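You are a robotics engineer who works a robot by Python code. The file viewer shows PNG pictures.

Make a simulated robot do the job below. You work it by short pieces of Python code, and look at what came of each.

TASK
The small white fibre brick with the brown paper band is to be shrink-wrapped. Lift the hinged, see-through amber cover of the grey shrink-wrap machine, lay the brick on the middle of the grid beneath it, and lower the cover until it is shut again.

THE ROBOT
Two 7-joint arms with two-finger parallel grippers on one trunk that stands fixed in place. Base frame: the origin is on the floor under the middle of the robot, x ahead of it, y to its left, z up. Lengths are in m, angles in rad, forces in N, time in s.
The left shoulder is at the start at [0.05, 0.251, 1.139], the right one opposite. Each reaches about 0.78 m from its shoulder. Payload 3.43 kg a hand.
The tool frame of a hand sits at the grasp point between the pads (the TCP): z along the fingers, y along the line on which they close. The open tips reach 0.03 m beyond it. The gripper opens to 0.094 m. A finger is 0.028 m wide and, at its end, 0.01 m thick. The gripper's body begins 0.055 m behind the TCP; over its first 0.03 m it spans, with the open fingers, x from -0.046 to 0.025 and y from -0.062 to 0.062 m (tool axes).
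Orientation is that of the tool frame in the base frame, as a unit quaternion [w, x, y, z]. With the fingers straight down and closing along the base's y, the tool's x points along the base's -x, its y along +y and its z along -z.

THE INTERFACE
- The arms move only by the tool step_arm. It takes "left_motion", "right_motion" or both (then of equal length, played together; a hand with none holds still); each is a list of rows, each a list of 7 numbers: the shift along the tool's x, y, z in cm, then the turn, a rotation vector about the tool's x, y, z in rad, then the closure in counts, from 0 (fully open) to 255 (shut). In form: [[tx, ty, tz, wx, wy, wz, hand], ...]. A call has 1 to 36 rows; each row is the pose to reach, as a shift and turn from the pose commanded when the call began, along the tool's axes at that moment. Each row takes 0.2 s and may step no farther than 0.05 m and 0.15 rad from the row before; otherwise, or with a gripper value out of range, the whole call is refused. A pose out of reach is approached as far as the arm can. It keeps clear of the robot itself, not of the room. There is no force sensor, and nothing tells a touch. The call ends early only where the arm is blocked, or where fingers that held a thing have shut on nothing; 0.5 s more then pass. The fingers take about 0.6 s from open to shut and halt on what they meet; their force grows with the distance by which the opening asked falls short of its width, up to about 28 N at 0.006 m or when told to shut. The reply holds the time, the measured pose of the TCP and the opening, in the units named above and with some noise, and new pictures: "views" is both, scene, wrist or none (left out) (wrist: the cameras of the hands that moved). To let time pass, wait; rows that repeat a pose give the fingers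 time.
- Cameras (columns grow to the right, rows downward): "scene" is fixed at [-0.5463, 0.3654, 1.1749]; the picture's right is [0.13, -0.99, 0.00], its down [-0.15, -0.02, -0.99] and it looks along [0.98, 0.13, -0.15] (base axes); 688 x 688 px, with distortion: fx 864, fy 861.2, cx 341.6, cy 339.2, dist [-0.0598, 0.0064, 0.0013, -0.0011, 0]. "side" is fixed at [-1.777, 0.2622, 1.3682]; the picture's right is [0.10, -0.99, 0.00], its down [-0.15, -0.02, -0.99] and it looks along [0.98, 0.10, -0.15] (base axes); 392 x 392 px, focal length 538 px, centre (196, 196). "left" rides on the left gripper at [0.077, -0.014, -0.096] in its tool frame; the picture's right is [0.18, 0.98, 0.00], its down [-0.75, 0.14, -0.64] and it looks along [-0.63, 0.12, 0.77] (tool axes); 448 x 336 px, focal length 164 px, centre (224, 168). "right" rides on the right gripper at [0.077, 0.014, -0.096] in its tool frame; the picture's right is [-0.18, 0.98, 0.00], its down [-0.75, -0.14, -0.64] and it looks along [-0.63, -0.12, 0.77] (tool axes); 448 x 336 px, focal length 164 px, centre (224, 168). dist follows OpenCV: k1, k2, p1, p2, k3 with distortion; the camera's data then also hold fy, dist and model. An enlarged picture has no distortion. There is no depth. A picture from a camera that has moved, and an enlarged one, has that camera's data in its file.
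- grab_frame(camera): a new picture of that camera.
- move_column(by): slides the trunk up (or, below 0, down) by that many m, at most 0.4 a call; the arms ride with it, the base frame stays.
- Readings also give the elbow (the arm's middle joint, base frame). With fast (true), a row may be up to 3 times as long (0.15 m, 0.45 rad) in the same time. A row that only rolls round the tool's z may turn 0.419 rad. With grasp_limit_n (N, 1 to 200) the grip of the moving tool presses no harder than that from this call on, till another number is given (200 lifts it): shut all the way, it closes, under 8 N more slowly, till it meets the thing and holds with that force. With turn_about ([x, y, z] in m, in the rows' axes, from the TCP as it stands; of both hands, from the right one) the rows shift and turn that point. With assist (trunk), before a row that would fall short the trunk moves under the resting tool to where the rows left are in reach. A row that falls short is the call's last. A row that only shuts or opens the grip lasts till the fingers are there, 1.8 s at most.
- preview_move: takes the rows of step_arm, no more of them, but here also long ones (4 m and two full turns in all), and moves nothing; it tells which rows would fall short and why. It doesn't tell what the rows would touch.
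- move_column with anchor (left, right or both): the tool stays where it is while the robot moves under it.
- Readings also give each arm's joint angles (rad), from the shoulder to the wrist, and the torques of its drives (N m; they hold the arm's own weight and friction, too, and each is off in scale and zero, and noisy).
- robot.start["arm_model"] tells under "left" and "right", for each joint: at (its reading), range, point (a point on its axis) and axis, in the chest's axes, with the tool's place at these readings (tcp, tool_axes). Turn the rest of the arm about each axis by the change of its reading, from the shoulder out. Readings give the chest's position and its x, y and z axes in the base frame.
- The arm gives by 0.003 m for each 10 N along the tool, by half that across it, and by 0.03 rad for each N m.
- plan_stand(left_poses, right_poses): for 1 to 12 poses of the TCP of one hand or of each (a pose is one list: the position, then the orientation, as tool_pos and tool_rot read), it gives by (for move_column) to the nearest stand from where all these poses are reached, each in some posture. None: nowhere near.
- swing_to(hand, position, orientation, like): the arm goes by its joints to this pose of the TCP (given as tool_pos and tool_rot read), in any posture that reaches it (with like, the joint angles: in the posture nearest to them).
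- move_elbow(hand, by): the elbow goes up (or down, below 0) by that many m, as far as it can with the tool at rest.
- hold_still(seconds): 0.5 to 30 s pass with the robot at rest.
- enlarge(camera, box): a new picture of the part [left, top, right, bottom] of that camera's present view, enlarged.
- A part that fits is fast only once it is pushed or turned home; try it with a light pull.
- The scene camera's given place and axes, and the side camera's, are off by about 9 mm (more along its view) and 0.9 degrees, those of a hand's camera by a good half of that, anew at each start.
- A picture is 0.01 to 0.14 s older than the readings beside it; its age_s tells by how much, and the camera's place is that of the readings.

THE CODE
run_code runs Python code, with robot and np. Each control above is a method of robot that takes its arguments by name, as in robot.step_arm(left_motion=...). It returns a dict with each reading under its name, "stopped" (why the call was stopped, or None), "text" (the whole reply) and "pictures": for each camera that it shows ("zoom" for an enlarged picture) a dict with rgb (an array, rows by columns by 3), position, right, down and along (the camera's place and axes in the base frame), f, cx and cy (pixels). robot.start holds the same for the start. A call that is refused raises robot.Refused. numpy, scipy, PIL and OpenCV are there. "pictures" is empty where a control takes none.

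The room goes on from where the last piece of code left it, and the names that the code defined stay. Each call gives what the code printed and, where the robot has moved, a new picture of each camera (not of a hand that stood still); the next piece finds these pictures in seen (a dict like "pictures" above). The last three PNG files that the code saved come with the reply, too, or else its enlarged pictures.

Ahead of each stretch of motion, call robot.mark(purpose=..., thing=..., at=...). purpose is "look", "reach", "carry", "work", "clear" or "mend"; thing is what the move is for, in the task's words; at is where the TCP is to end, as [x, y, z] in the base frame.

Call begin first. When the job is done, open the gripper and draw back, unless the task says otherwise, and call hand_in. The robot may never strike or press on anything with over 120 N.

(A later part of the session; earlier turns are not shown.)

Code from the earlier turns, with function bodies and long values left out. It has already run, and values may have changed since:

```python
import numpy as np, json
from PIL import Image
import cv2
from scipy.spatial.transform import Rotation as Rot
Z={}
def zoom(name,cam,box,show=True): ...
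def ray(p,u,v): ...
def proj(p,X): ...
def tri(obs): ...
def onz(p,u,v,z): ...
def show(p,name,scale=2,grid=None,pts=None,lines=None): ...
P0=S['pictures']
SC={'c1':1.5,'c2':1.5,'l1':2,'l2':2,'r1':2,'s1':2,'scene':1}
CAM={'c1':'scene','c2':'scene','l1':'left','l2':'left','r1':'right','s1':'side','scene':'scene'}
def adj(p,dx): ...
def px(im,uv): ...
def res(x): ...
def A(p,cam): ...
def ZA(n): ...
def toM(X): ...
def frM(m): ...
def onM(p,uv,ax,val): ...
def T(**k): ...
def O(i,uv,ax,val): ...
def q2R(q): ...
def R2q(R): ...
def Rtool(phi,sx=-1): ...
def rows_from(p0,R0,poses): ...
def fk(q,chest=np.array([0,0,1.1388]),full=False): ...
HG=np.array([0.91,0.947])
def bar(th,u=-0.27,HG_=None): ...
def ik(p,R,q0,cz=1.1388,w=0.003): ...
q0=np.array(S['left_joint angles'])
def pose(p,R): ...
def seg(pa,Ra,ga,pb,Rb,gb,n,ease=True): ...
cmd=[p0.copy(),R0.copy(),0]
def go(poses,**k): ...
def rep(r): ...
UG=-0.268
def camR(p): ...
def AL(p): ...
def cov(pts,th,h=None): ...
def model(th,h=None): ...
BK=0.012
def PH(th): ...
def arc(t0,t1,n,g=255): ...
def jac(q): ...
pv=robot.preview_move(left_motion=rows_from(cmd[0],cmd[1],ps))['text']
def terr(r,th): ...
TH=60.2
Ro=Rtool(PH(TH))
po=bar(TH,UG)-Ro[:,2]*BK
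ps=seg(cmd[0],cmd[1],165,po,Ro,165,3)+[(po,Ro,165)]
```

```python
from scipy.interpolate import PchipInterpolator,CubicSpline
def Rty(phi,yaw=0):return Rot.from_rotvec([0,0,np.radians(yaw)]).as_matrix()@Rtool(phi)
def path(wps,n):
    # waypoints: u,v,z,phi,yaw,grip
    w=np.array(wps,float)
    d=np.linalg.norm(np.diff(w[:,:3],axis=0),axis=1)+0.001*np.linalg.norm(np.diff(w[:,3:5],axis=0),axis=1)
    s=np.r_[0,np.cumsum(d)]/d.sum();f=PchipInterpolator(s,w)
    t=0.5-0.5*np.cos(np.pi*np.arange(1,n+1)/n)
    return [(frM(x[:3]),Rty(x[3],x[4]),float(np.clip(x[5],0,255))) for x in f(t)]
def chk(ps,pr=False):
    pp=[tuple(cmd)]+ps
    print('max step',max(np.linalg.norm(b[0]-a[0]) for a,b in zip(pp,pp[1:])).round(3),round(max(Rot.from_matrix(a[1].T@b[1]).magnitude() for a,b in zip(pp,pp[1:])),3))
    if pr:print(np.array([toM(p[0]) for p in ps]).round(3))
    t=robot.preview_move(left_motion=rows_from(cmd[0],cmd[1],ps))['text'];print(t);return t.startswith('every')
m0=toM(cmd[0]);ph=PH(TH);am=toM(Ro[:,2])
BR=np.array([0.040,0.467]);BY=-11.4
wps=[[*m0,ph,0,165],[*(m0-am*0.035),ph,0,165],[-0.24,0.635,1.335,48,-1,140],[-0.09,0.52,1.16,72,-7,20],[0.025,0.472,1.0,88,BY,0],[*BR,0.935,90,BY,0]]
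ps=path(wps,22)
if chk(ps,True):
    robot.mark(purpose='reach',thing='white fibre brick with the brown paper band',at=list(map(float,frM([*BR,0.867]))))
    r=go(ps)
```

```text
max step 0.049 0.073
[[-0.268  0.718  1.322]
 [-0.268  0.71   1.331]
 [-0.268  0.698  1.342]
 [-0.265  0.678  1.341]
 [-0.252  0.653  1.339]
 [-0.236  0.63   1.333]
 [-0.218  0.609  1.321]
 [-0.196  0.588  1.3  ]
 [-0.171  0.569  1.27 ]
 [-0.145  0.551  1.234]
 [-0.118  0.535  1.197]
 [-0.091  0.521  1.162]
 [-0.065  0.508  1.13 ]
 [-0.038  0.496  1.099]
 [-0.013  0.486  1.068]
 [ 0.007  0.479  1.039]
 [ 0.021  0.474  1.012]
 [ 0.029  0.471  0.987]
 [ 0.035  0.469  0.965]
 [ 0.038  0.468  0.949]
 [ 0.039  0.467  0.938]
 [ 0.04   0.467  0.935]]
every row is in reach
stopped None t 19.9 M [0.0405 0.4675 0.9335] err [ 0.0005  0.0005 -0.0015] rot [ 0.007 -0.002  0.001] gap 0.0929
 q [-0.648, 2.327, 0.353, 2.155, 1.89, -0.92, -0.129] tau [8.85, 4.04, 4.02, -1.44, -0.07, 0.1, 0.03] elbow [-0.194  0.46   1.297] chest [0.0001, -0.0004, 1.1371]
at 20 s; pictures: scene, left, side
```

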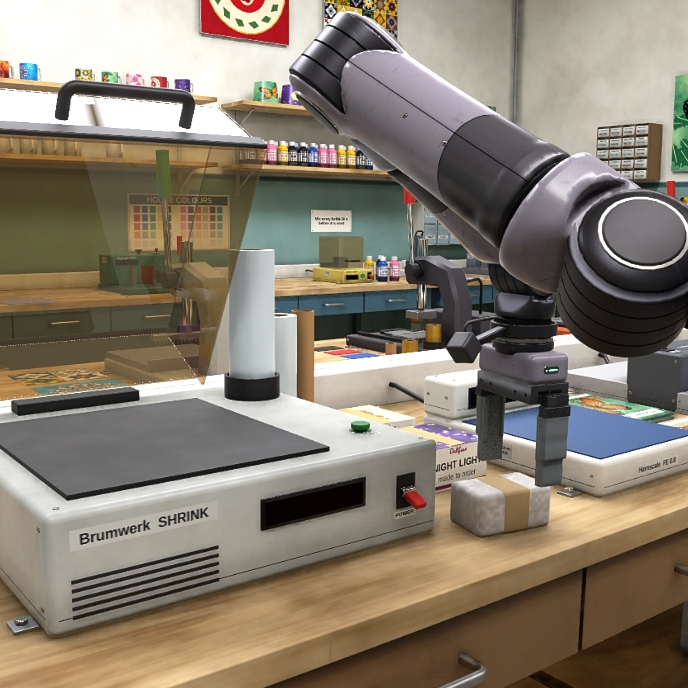

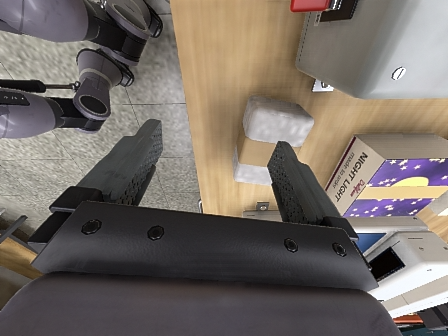

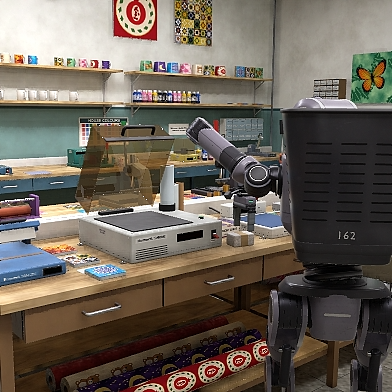

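```python
for n,c,b,s in(('c5','scene',[420,410,600,590],1.5),('l7','left',[180,75,360,210],2.5),('r2','right',[280,10,448,136],2)):
    zoom(n,c,b);CAM[n]=c;SC[n]=s;show(Z[n],n,s,50)
```

```text
at 20 s; pictures: c5.png, l7.png, r2.png
```

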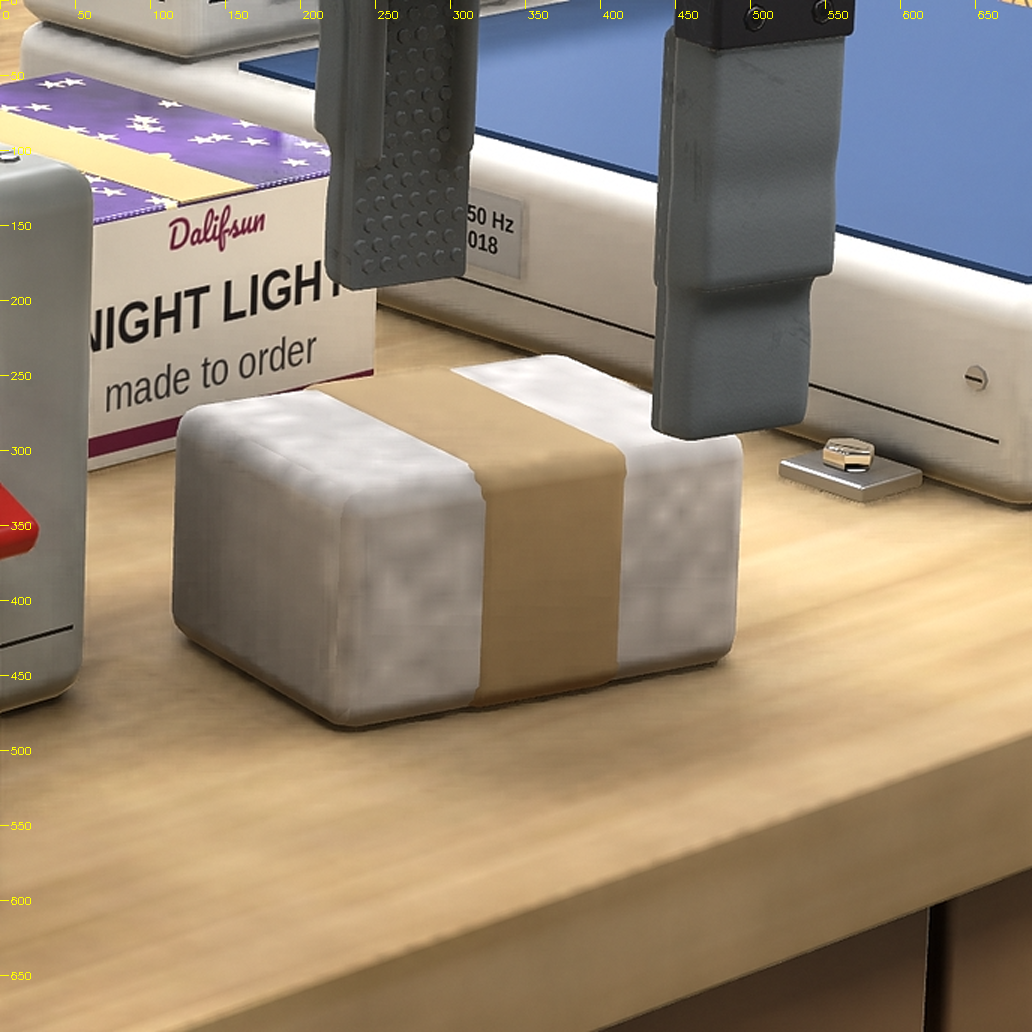

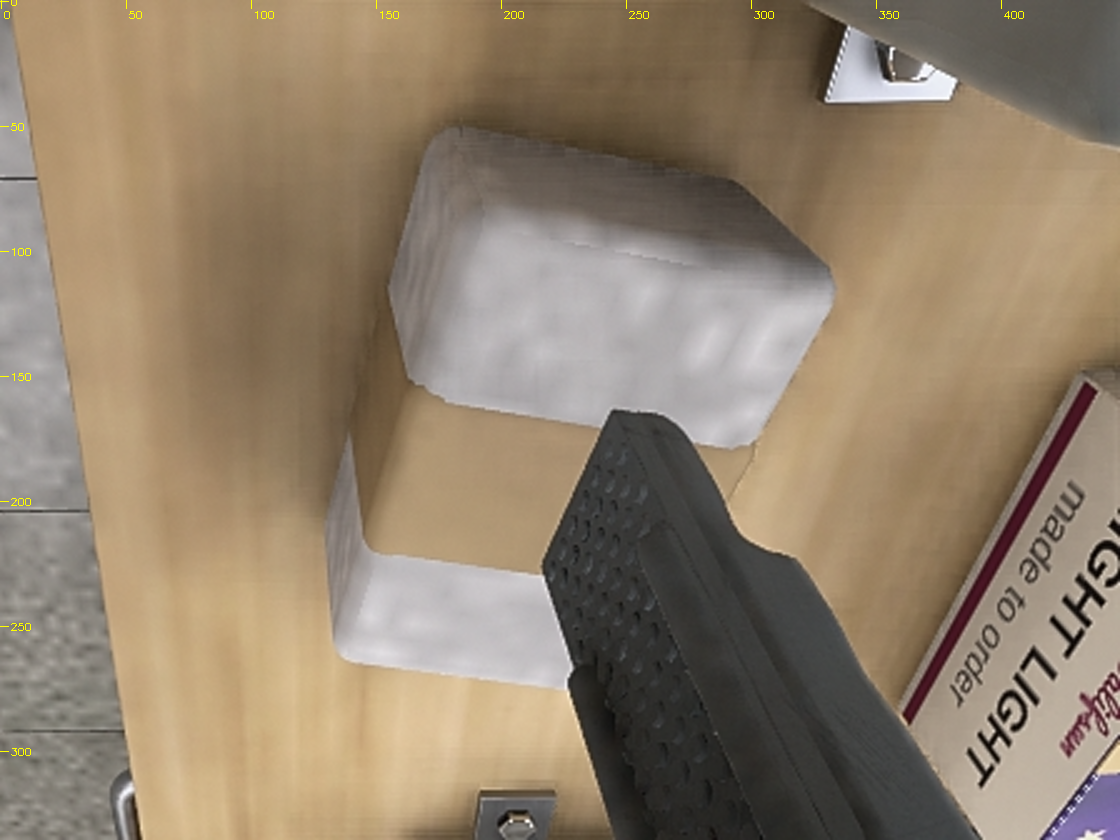

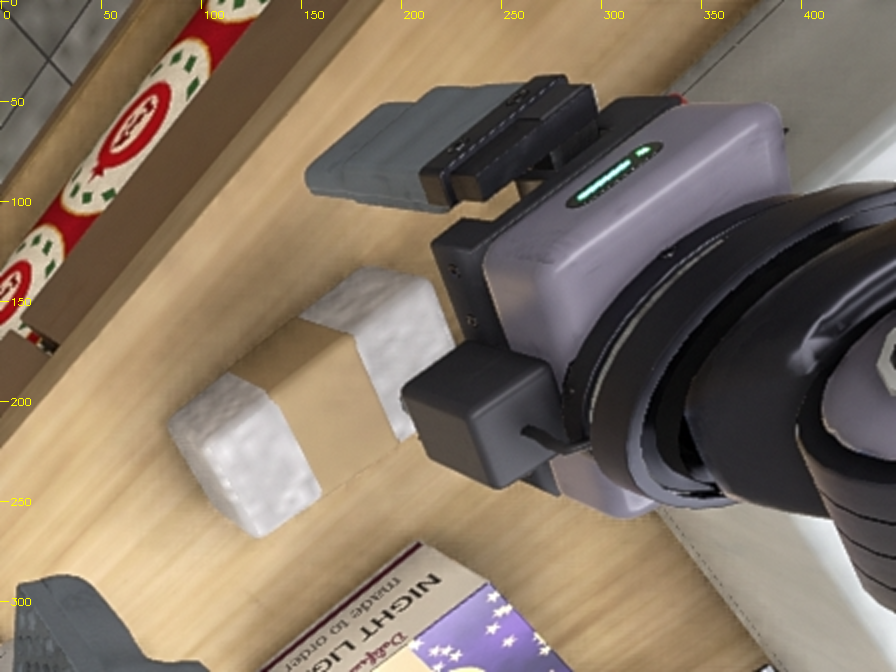

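```python
def ZA(n): return AL(Z[n]) if CAM[n]=='left' else A(Z[n],CAM[n])
B={'BL':T(c5=(312,388),l7=(752,446),r2=(400,441)),'BR':T(c5=(450,368),r2=(321,494)),'FL':T(c5=(478,477),l7=(425,390),r2=(355,336)),'FR':T(c5=(625,453),l7=(370,549),r2=(268,394)),
'FLb':T(c5=(477,705),r2=(301,317),l7=(389,292)),'FRb':T(c5=(616,680),r2=(229,372),l7=(349,428))}
for k,v in B.items():print(k,v)
c=np.mean([B[k][0] for k in('BL','BR','FL','FR')],0);d=B['BL'][0]+B['BR'][0]-B['FL'][0]-B['FR'][0]
print(c,np.degrees(np.arctan2(-d[0],d[1])))
for pa,pb in(((445,402),(735,448)),((378,553),(540,574)),((350,661),(565,689))):
    a_,b_=O('l7',pa,2,.874),O('l7',pb,2,.874);d=b_-a_;print(a_,b_,np.degrees(np.arctan2(-d[0],d[1])))
print('machine corner',O('c5',(80,690),2,.83),'NL',O('l7',(1083,370),2,.829),'bolt',O('l7',(826,101),2,.832),O('l7',(952,99),2,.832),'scale bolt',O('l7',(517,825),2,.835))
print('tip',T(c5=(665,436),r2=(382,102)),T(c5=(806,422),r2=(308,176)))
```

```text
BL (array([0.0645, 0.5549, 0.8737]), [0.0024, 0.0023, 0.0002])
BR (array([0.0994, 0.5463, 0.8743]), [0.0007, 0.0007])
FL (array([0.0523, 0.4968, 0.8723]), [0.0016, 0.0014, 0.0007])
FR (array([0.087 , 0.4884, 0.8719]), [0.0013, 0.0014, 0.0007])
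FLb (array([0.0531, 0.4957, 0.8271]), [0.0018, 0.0019, 0.0002])
FRb (array([0.0862, 0.4886, 0.8267]), [0.0015, 0.0018, 0.0004])
[0.0758  0.5216  0.87305] -11.97326779846238
[0.0523 0.5006 0.874 ] [0.0627 0.5531 0.874 ] -11.204956813701514
[0.085  0.4907 0.874 ] [0.091  0.5227 0.874 ] -10.619655276155111
[0.1138 0.4863 0.874 ] [0.1234 0.533  0.874 ] -11.616324096290915
machine corner [-0.0111  0.5394  0.83  ] NL [0.0732 0.6479 0.829 ] bolt [0.0162 0.5718 0.832 ] [0.0162 0.5945 0.832 ] scale bolt [0.2237 0.5439 0.835 ]
tip (array([0.0145, 0.4157, 0.908 ]), [0.0015, 0.0015]) (array([0.0426, 0.4103, 0.9085]), [0.0015, 0.0015])
at 20 s; pictures: none, as the robot has not moved
```

```python
BR=np.array([0.076,0.5208]);BY=-11.4
m0=toM(cmd[0])
ps=path([[*m0,90,BY,0],[0.064,0.503,0.93,90,BY,0],[*BR,0.917,90,BY,0]],5)
if chk(ps):
    robot.mark(purpose='reach',thing='white fibre brick with the brown paper band',at=list(map(float,frM([*BR,0.867]))))
    r=go(ps)
def brickL(c,yaw,z0):
    cs,sn=np.cos(np.radians(yaw)),np.sin(np.radians(yaw));L=[]
    for z in(z0,z0+0.047):
        L.append(frM([[c[0]+cs*a-sn*b,c[1]+sn*a+cs*b,z] for a,b in((-.049,-.031),(.049,-.031),(.049,.031),(-.049,.031),(-.049,-.031))]))
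    return L
zoom('l8','left',[110,40,350,220]);CAM['l8']='left';show(ZA('l8'),'a',2,50,lines=brickL(BR,BY,0.827))
print('grid z',T(c4=(568,681),s4=(660,578)))
CAM['l6']='left';SC['l6']=2.5
print('grid BR',T(c4=(568,681),l6=(154,445)))
print('grid FR',T(c4=(943,819),l2=(768,268)),O('c4',(943,819),1,.570),O('c4',(943,831),1,.570),O('c4',(198,961),1,.570),O('c4',(198,974),1,.570))
```

```text
max step 0.02 0.0
every row is in reach
stopped None t 21.3 M [0.076  0.5229 0.9157] err [ 0.      0.0021 -0.0013] rot [ 0.004 -0.001  0.001] gap 0.0929
 q [-0.845, 2.386, 0.45, 1.873, 1.976, -0.93, -0.298] tau [10.75, 3.34, 4.0, -1.59, -0.08, 0.1, 0.05] elbow [-0.16   0.477  1.274] chest [0.0002, -0.0004, 1.1371]
grid z (array([-0.116 ,  0.8972,  0.9353]), [0.0009, 0.0009])
grid BR (array([-0.1348,  0.8664,  0.9412]), [0.0028, 0.0028])
grid FR (array([-0.1311,  0.5712,  0.9397]), [0.0012, 0.0012]) [-0.1335  0.57    0.9408] [-0.1335  0.57    0.9363] [-0.4097  0.57    0.9412] [-0.4098  0.57    0.9372]
at 21 s; pictures: scene, left, side, a.png
```

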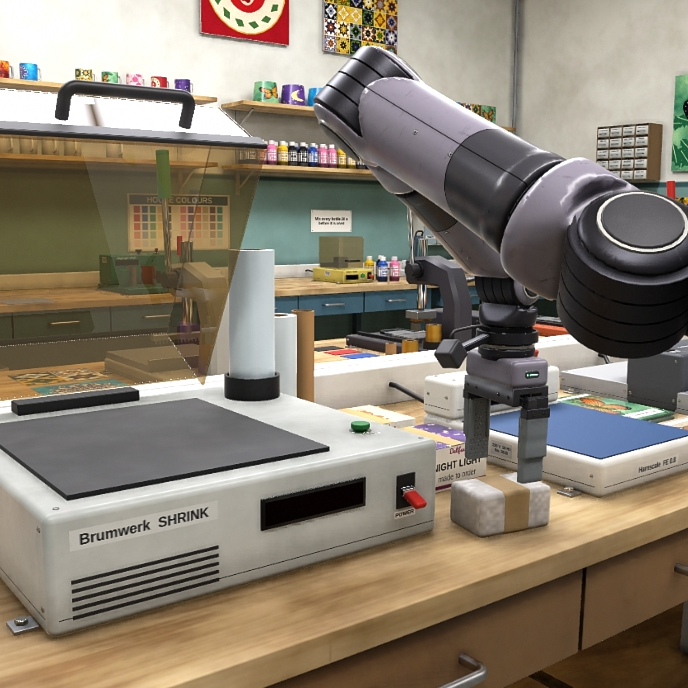

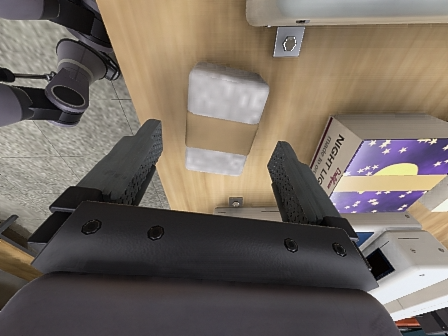

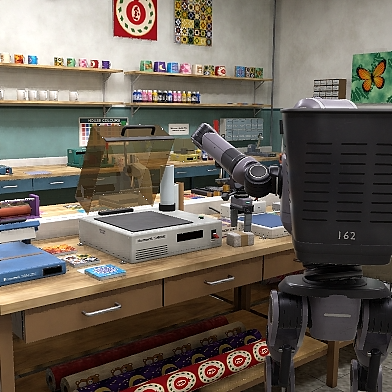

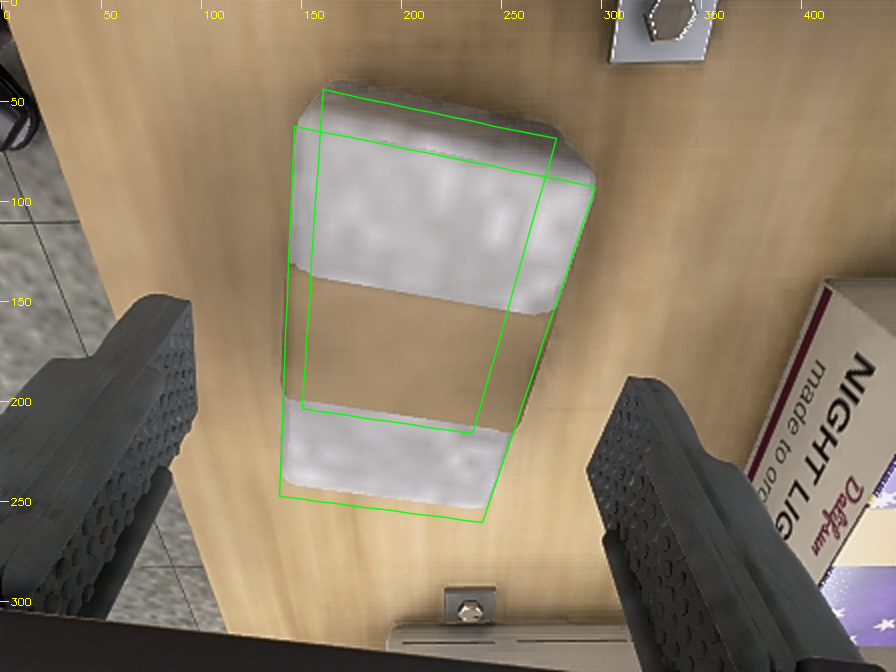

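```python
Rb=Rty(90,BY);pb=frM([BR[0]-0.001,BR[1],0.867])
r=go(seg(cmd[0],cmd[1],0,pb,Rb,25,5)+[(pb,Rb,255)],grasp_limit_n=12)
zg=r['left_tool_pos'][2]
_,_,pts,_=fk(q0,full=True)
c=A(P0['side'],'side');uv=proj(c,pts[5])[0];print(uv,proj(c,pts[5]+[0,0,0.05]))
c2=dict(c);c2['rgb']=c['rgb'][90:170,160:260];c2['cx']-=160;c2['cy']-=90
show(c2,'a',8,None,pts=[pts[5],pts[5]+[0,0,0.05],pts[4],pts[4]+[0,0,0.05]])
print(toM(cov([[-.27,.545,.937]],60.7,np.array([.908,.952]))))
print('frame edge',O('scene',(266,149),0,-.112))
```

```text
stopped None t 24.2 M [0.0754 0.5213 0.8655] err [ 0.0004  0.0005 -0.0015] rot [ 0.004 -0.001  0.001] gap 0.0633
 q [-0.984, 2.416, 0.44, 1.84, 1.906, -0.813, -0.26] tau [11.0, 2.57, 4.04, -1.31, 0.06, -0.02, -0.04] elbow [-0.137  0.489  1.25 ] chest [0.0001, -0.0004, 1.1371]
[220.35000711 118.70013798] [[220.48624501 105.11470231]]
[[-0.27        0.71727313  1.26122041]]
frame edge [-0.112   0.7236  1.2552]
at 24 s; pictures: scene, left, side, a.png
```

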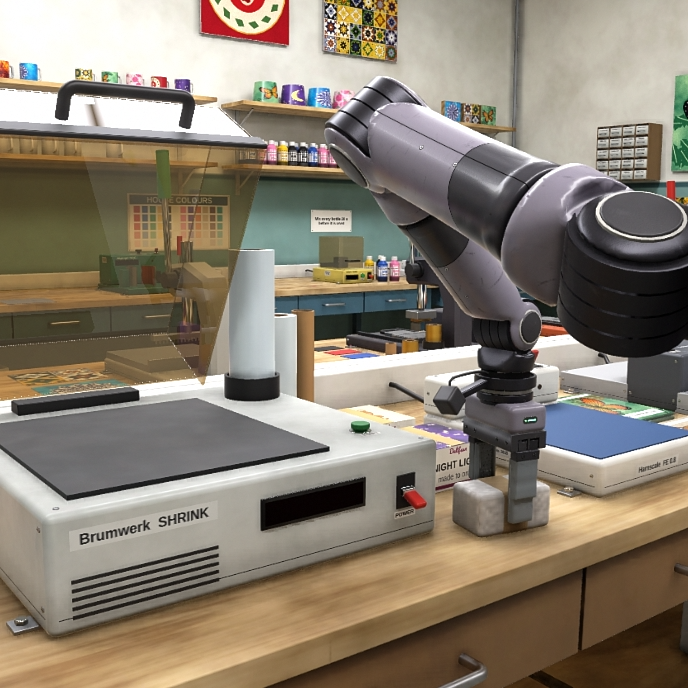

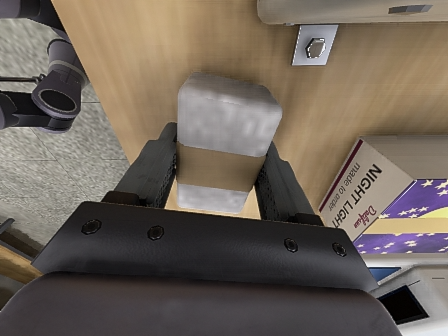

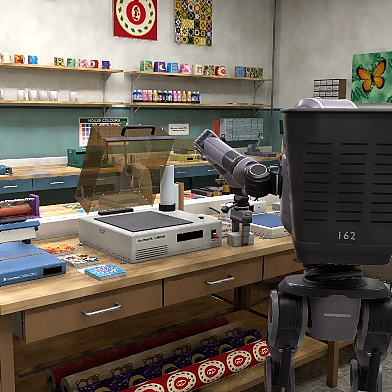

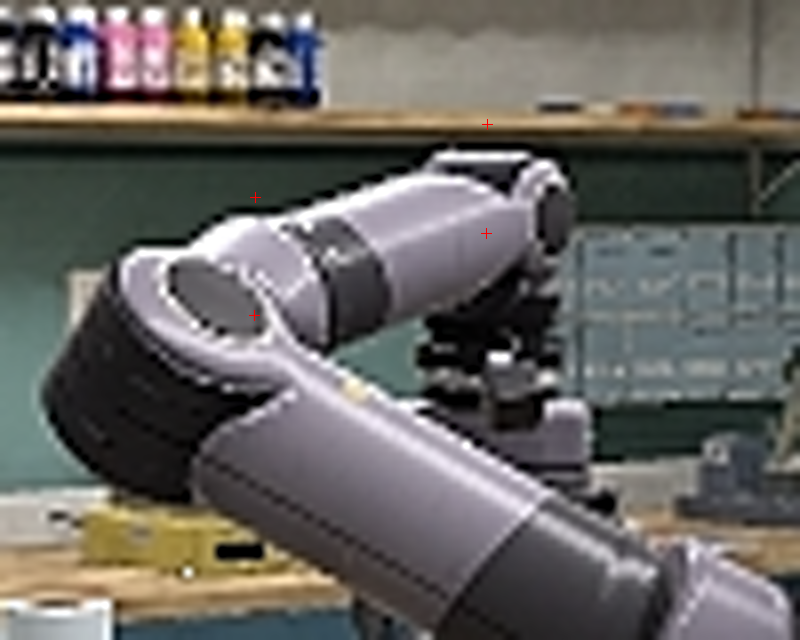

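```python
m0=toM(cmd[0]);GC=np.array([-0.2712,0.720]);g=255
wps=[[*m0,90,BY,g],[0.074,0.519,0.96,90,BY,g],[0.04,0.52,1.012,90,-10,g],[-0.10,0.555,1.02,90,-5,g],[-0.23,0.65,1.012,90,-1,g],[-0.268,0.712,0.999,90,0,g],[*GC,0.981,90,0,g]]
ps=path(wps,22)
if chk(ps,True):
    robot.mark(purpose='carry',thing='white fibre brick with the brown paper band',at=list(map(float,frM([*GC,0.981]))))
    r=go(ps)
    gridL=[frM([[-.4115,.57,.941],[-.131,.57,.941],[-.131,.87,.941],[-.4115,.87,.941],[-.4115,.57,.941]])]
    zoom('c6','scene',[0,280,340,520]);CAM['c6']='scene';SC['c6']=1.5;show(ZA('c6'),'a',1.5,50,lines=gridL+brickL(GC,0,.941))
    zoom('c7','scene',[70,340,210,480]);CAM['c7']='scene';SC['c7']=1.5;show(ZA('c7'),'b',1.5,50)
```

```text
max step 0.043 0.025
[[ 0.075  0.521  0.87 ]
 [ 0.075  0.52   0.88 ]
 [ 0.075  0.52   0.895]
 [ 0.075  0.519  0.914]
 [ 0.074  0.519  0.938]
 [ 0.074  0.519  0.964]
 [ 0.059  0.519  0.997]
 [ 0.034  0.52   1.013]
 [ 0.002  0.525  1.016]
 [-0.038  0.535  1.019]
 [-0.079  0.547  1.02 ]
 [-0.115  0.561  1.02 ]
 [-0.149  0.58   1.019]
 [-0.18   0.602  1.017]
 [-0.207  0.626  1.015]
 [-0.228  0.648  1.012]
 [-0.246  0.672  1.009]
 [-0.259  0.694  1.006]
 [-0.267  0.709  1.001]
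 [-0.27   0.716  0.993]
 [-0.271  0.719  0.984]
 [-0.271  0.72   0.981]]
every row is in reach
stopped None t 29.0 M [-0.2693  0.721   0.9827] err [0.0019 0.001  0.0017] rot [-0.001 -0.003 -0.001] gap 0.0536
 q [-0.159, 1.716, 0.04, 1.059, 1.756, -1.538, -1.29] tau [4.18, 13.79, 4.53, -1.16, -0.04, 0.4, -0.05] elbow [-0.335  0.437  1.176] chest [-0.0002, -0.0009, 1.137]
at 29 s; pictures: scene, left, side, a.png, b.png
```

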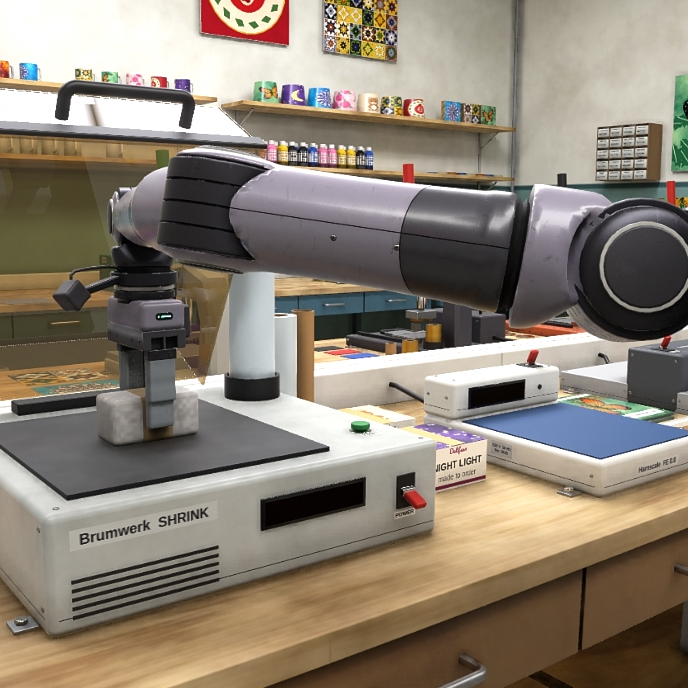

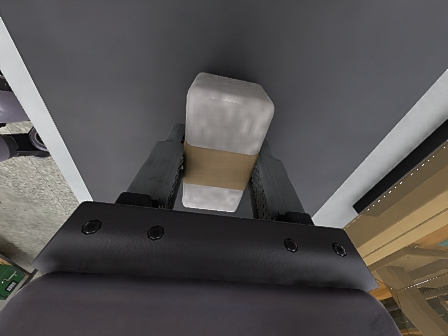

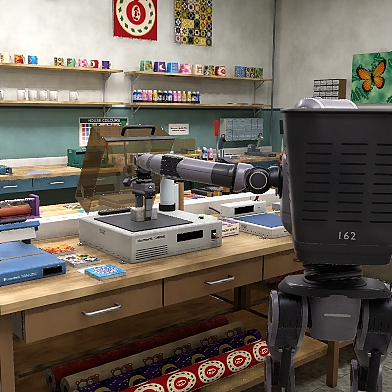

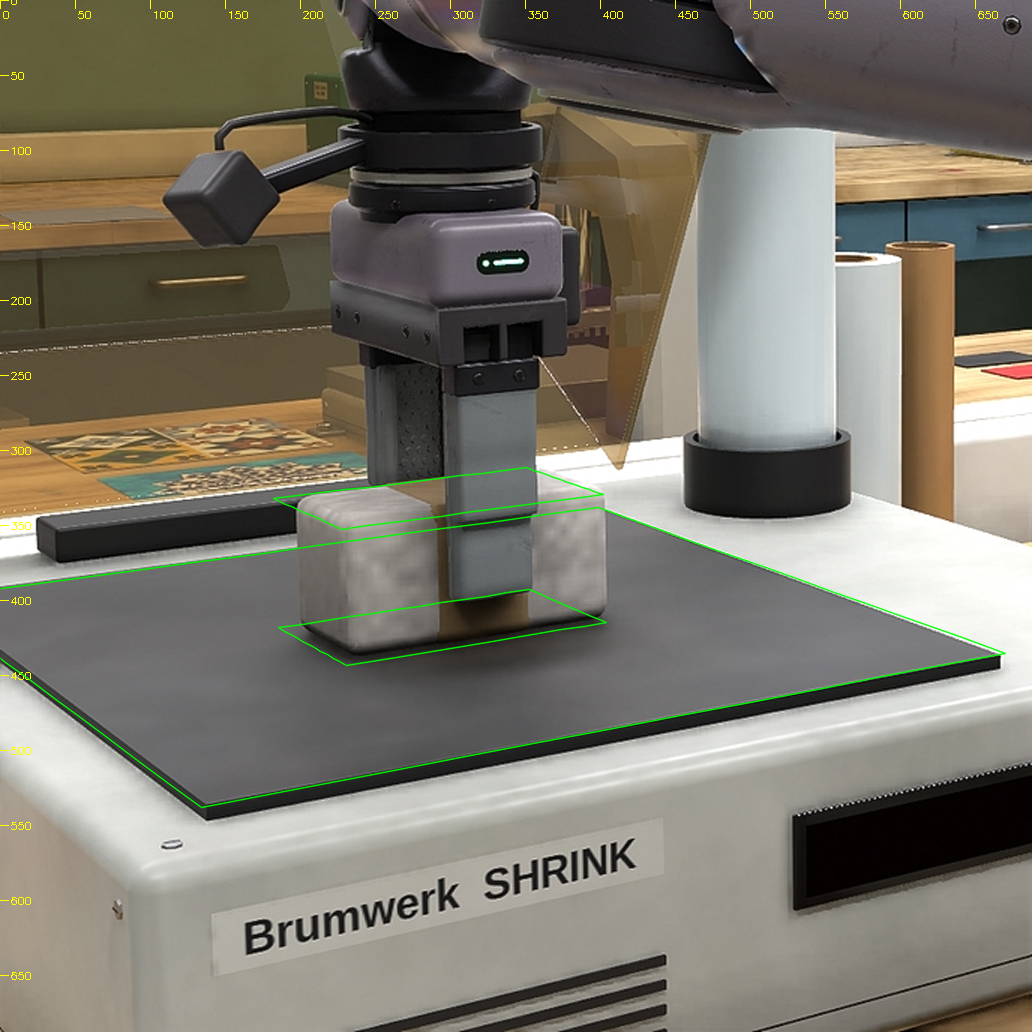

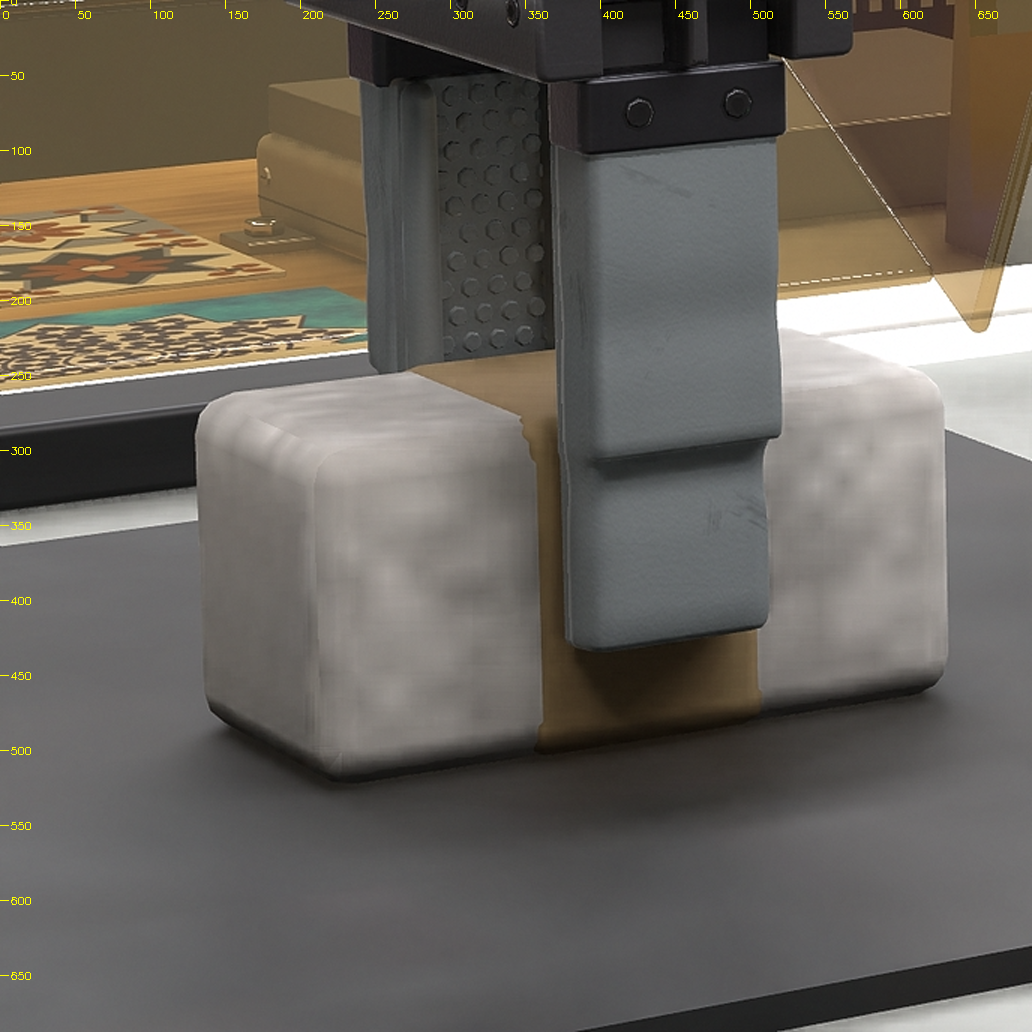

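```python
pp=frM([GC[0]-0.0015,GC[1]-0.0005,0.9772]);Rp=Rty(90,0)
r=go(seg(cmd[0],cmd[1],255,pp,Rp,255,2))
m0=toM(cmd[0])
wps=[[*m0,90,0,0],[m0[0],0.714,0.997,80,0,0],[m0[0],0.706,1.014,70,0,0],[-0.27,0.665,1.04,63,0,0],[-0.27,0.64,1.075,60,0,0]]
ps=[(pp,Rp,0)]+path(wps,11)
if chk(ps,True):
    robot.mark(purpose='clear',thing='white fibre brick with the brown paper band',at=list(map(float,ps[-1][0])))
    r=go(ps)
    zoom('c6','scene',[0,280,340,520]);show(ZA('c6'),'a',1.5,50,lines=gridL+brickL(GC,0,.941))
    show(AL(robot.grab_frame(camera='left')['pictures']['left']),'b',2.5,50,lines=gridL+brickL(GC,0,.941))
```

```text
stopped None t 29.6 M [-0.2697  0.7209  0.9826] err [0.003  0.0014 0.0054] rot [ 0.006 -0.004 -0.005] gap 0.0536
 q [-0.122, 1.703, 0.023, 1.066, 1.738, -1.541, -1.288] tau [1.99, 11.17, 2.07, -0.97, -0.41, -0.55, 0.02] elbow [-0.332  0.441  1.176] chest [0.0005, -0.0006, 1.1386]
max step 0.021 0.127
[[-0.273  0.719  0.977]
 [-0.273  0.719  0.979]
 [-0.273  0.718  0.986]
 [-0.273  0.715  0.995]
 [-0.273  0.71   1.007]
 [-0.272  0.701  1.019]
 [-0.271  0.683  1.029]
 [-0.27   0.666  1.039]
 [-0.27   0.654  1.052]
 [-0.27   0.646  1.064]
 [-0.27   0.642  1.072]
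 [-0.27   0.64   1.075]]
every row is in reach
stopped None t 32.8 M [-0.2691  0.6406  1.0738] err [ 0.0009  0.0006 -0.0012] rot [-0.     0.     0.001] gap 0.0936
 q [0.717, 2.339, -0.944, 1.916, 1.773, -0.89, -0.946] tau [-0.05, 8.3, 5.62, -3.27, -0.16, 0.34, -0.05] elbow [-0.387  0.287  1.295] chest [-0.0003, 0.0005, 1.1399]
at 33 s; pictures: scene, left, side, a.png, b.png
```

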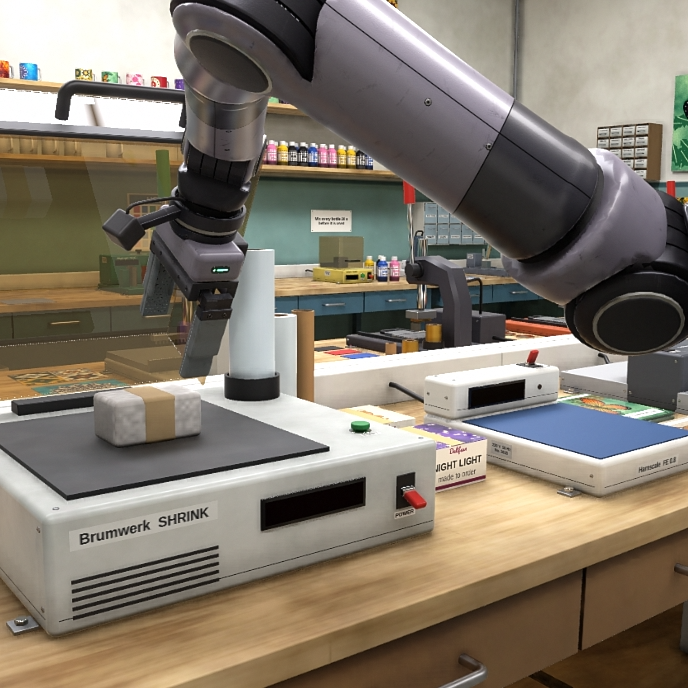

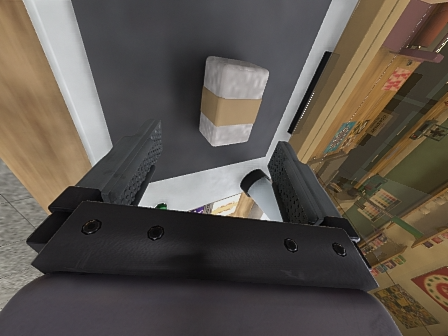

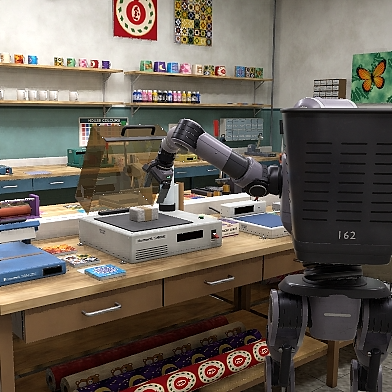

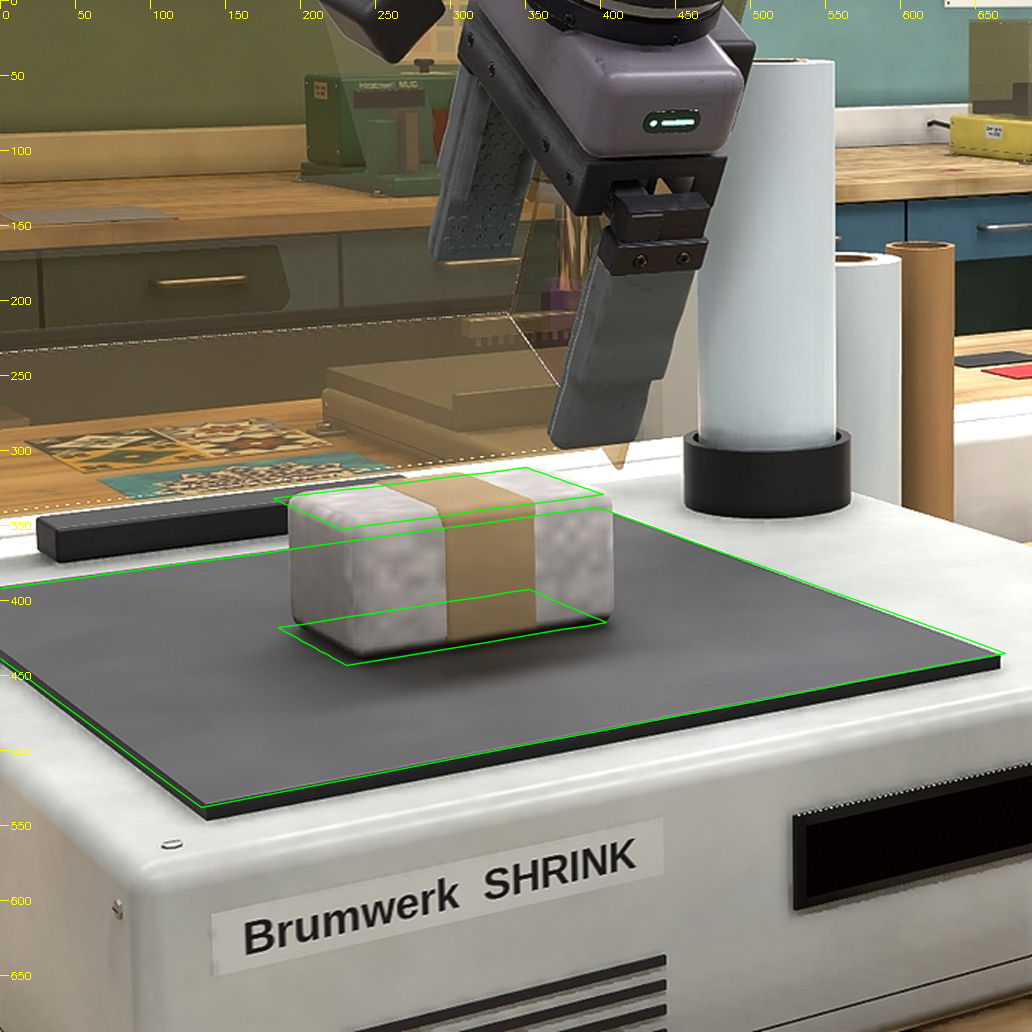

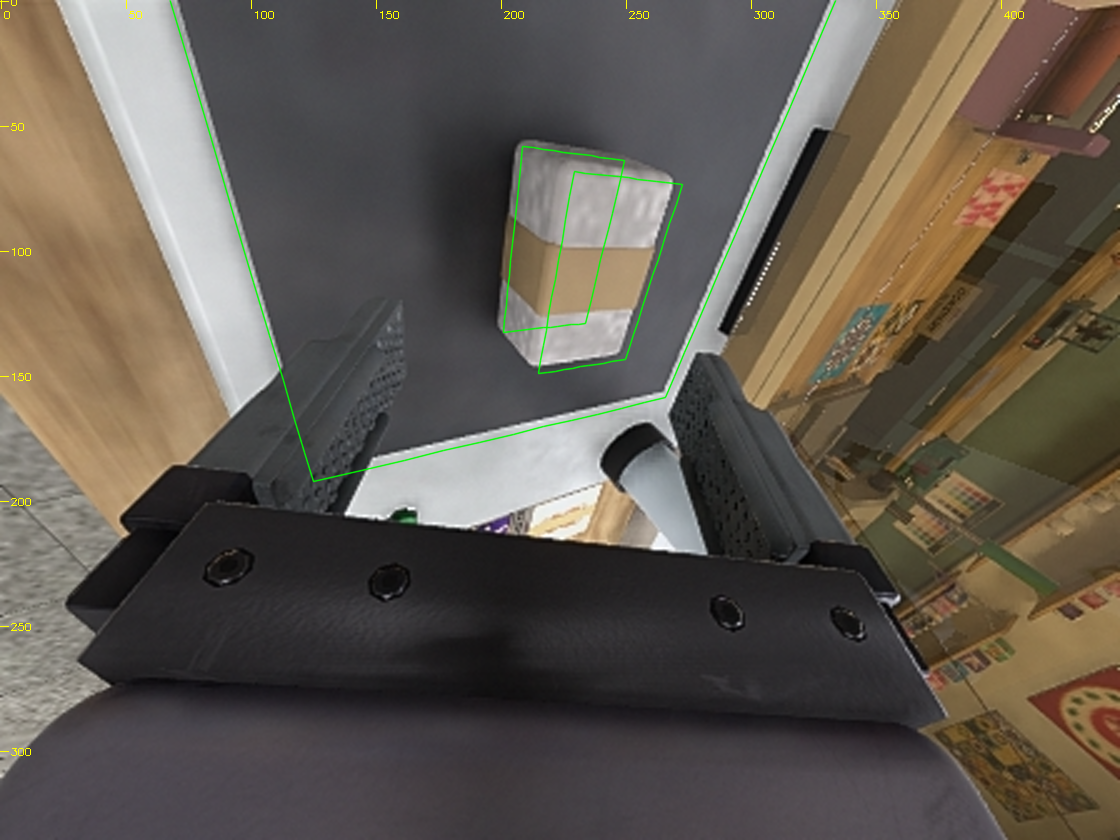

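```python
TH=60.6;ph=PH(TH);Ro=Rtool(ph);po=bar(TH,UG)-Ro[:,2]*BK;mo=toM(po);am=toM(Ro[:,2]);print(mo,toM(bar(TH,UG)))
m0=toM(cmd[0])
wps=[[*m0,60,0,0],[-0.269,0.617,1.17,52,0,70],[UG,0.628,1.29,43,0,160],[UG,0.66,1.345,ph,0,160],[*(mo-am*0.038),ph,0,160]]
ps=path(wps,13)
if chk(ps,True):
    robot.mark(purpose='reach',thing='handle of the amber cover',at=list(map(float,po)))
    r=go(ps)
    zoom('l9','left',[110,0,390,210]);show(AL(Z['l9']),'b',2.5,50,lines=model(TH))
```

```text
[-0.268       0.72300466  1.32016993] [-0.268       0.73203474  1.31226692]
max step 0.038 0.054
[[-0.27   0.638  1.079]
 [-0.27   0.633  1.092]
 [-0.27   0.627  1.113]
 [-0.269  0.62   1.14 ]
 [-0.269  0.617  1.172]
 [-0.269  0.618  1.209]
 [-0.268  0.622  1.247]
 [-0.268  0.627  1.283]
 [-0.268  0.637  1.319]
 [-0.268  0.655  1.344]
 [-0.268  0.673  1.345]
 [-0.268  0.689  1.345]
 [-0.268  0.694  1.345]]
every row is in reach
stopped None t 36.1 M [-0.2704  0.6948  1.3419] err [-0.0024  0.0004 -0.0033] rot [ 0.002 -0.006 -0.003] gap 0.0377
 q [0.511, 2.253, -0.145, 1.314, 1.765, -1.318, -1.178] tau [1.79, 10.23, 4.69, -2.1, -0.38, 0.81, 0.01] elbow [-0.36   0.325  1.307] chest [-0.0003, 0.0005, 1.1399]
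at 36 s; pictures: scene, left, side, b.png
```

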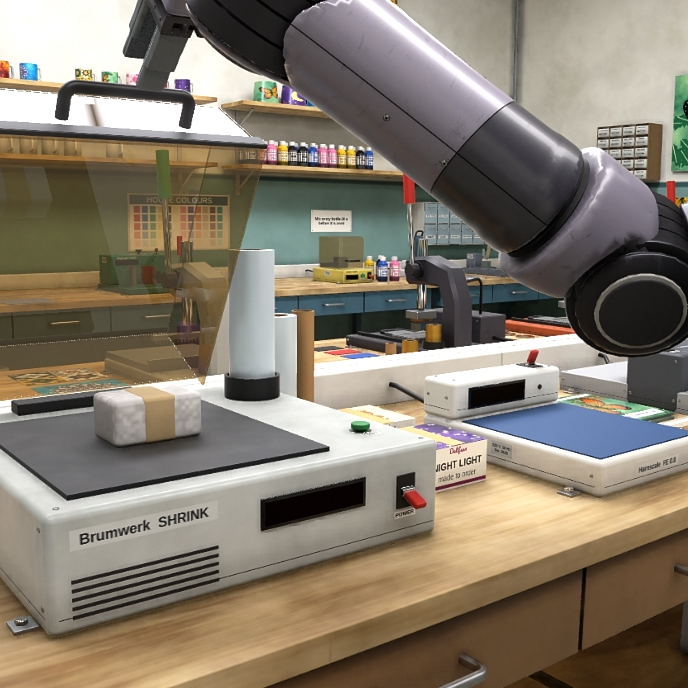

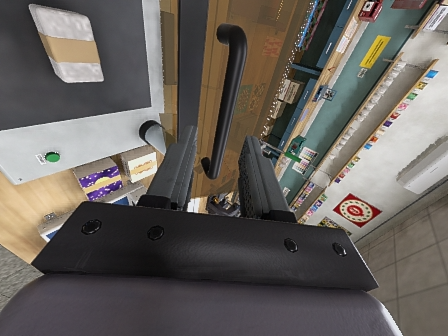

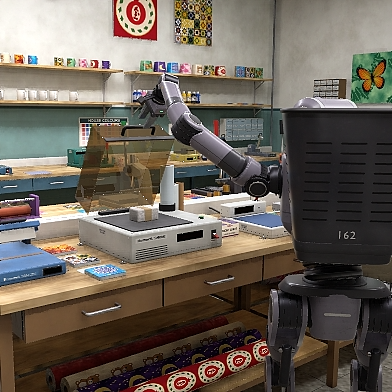

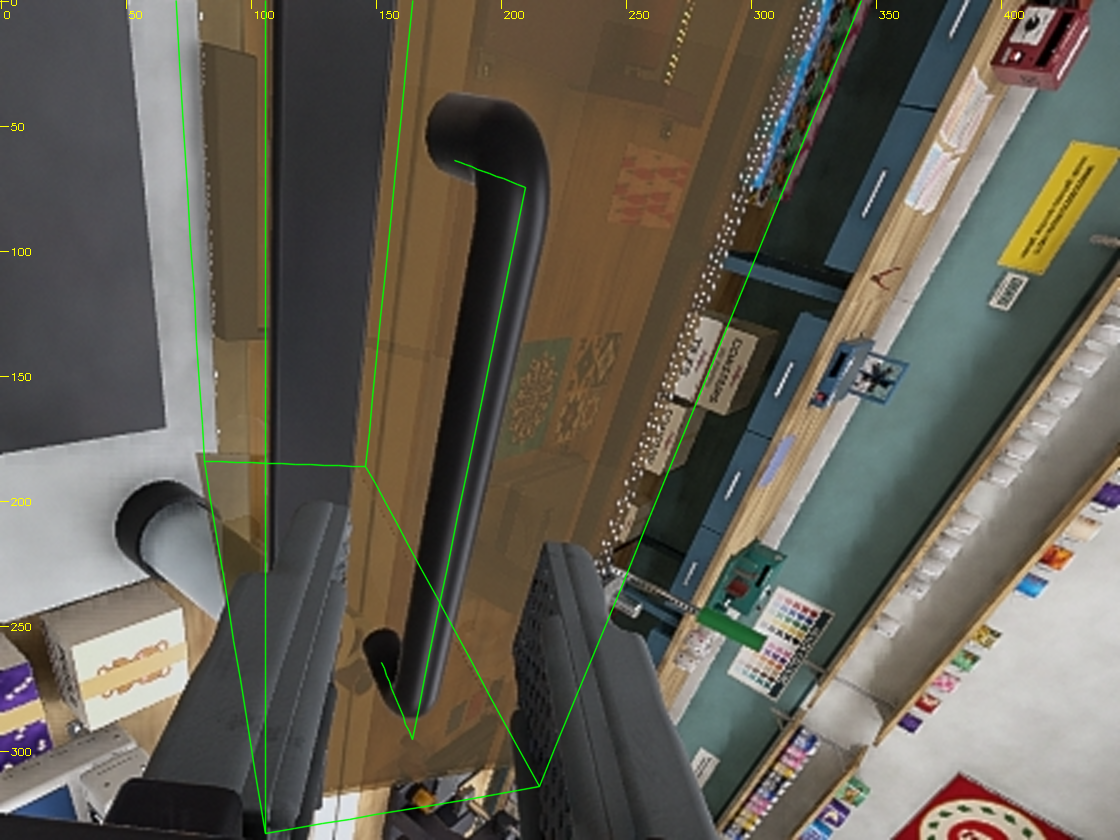

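```python
r=go(seg(cmd[0],cmd[1],160,po,Ro,160,4)+[(po,Ro,255)],grasp_limit_n=18)
if r['stopped'] is None and 0.008<r['left_finger_gap']<0.018:
    ps=arc(TH,-0.2,26)
    if chk(ps):
        robot.mark(purpose='work',thing='amber cover',at=list(map(float,ps[-1][0])))
        r=go(ps)
        zoom('c8','scene',[0,300,220,520]);CAM['c8']='scene';SC['c8']=1.5
        im=np.concatenate([Z['c3']['rgb'][150:688,100:400],Z['c8']['rgb'][150:688,100:400]],1)
        Image.fromarray(cv2.resize(im,None,fx=2,fy=2,interpolation=cv2.INTER_CUBIC)).save('a.png')
```

```text
stopped None t 38.6 M [-0.269   0.7228  1.3185] err [-0.001  -0.0002 -0.0017] rot [ 0.005 -0.002 -0.004] gap 0.0139
 q [0.456, 2.196, -0.15, 1.278, 1.728, -1.257, -1.187] tau [1.88, 9.91, 4.32, -1.55, -0.08, 0.32, -0.01] elbow [-0.356  0.342  1.303] chest [-0.0003, 0.0004, 1.14]
max step 0.026 0.043
every row is in reach
stopped None t 44.0 M [-0.2692  0.5048  0.9878] err [-0.0012  0.0005  0.0029] rot [ 0.011 -0.008  0.004] gap 0.014
 q [1.536, 2.527, -1.503, 2.44, 1.295, -1.203, -0.805] tau [-5.02, -0.99, 0.85, 2.08, 0.92, 0.28, -0.17] elbow [-0.437  0.183  1.152] chest [-0.0002, -0.0009, 1.141]
at 44 s; pictures: scene, left, side, a.png
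```

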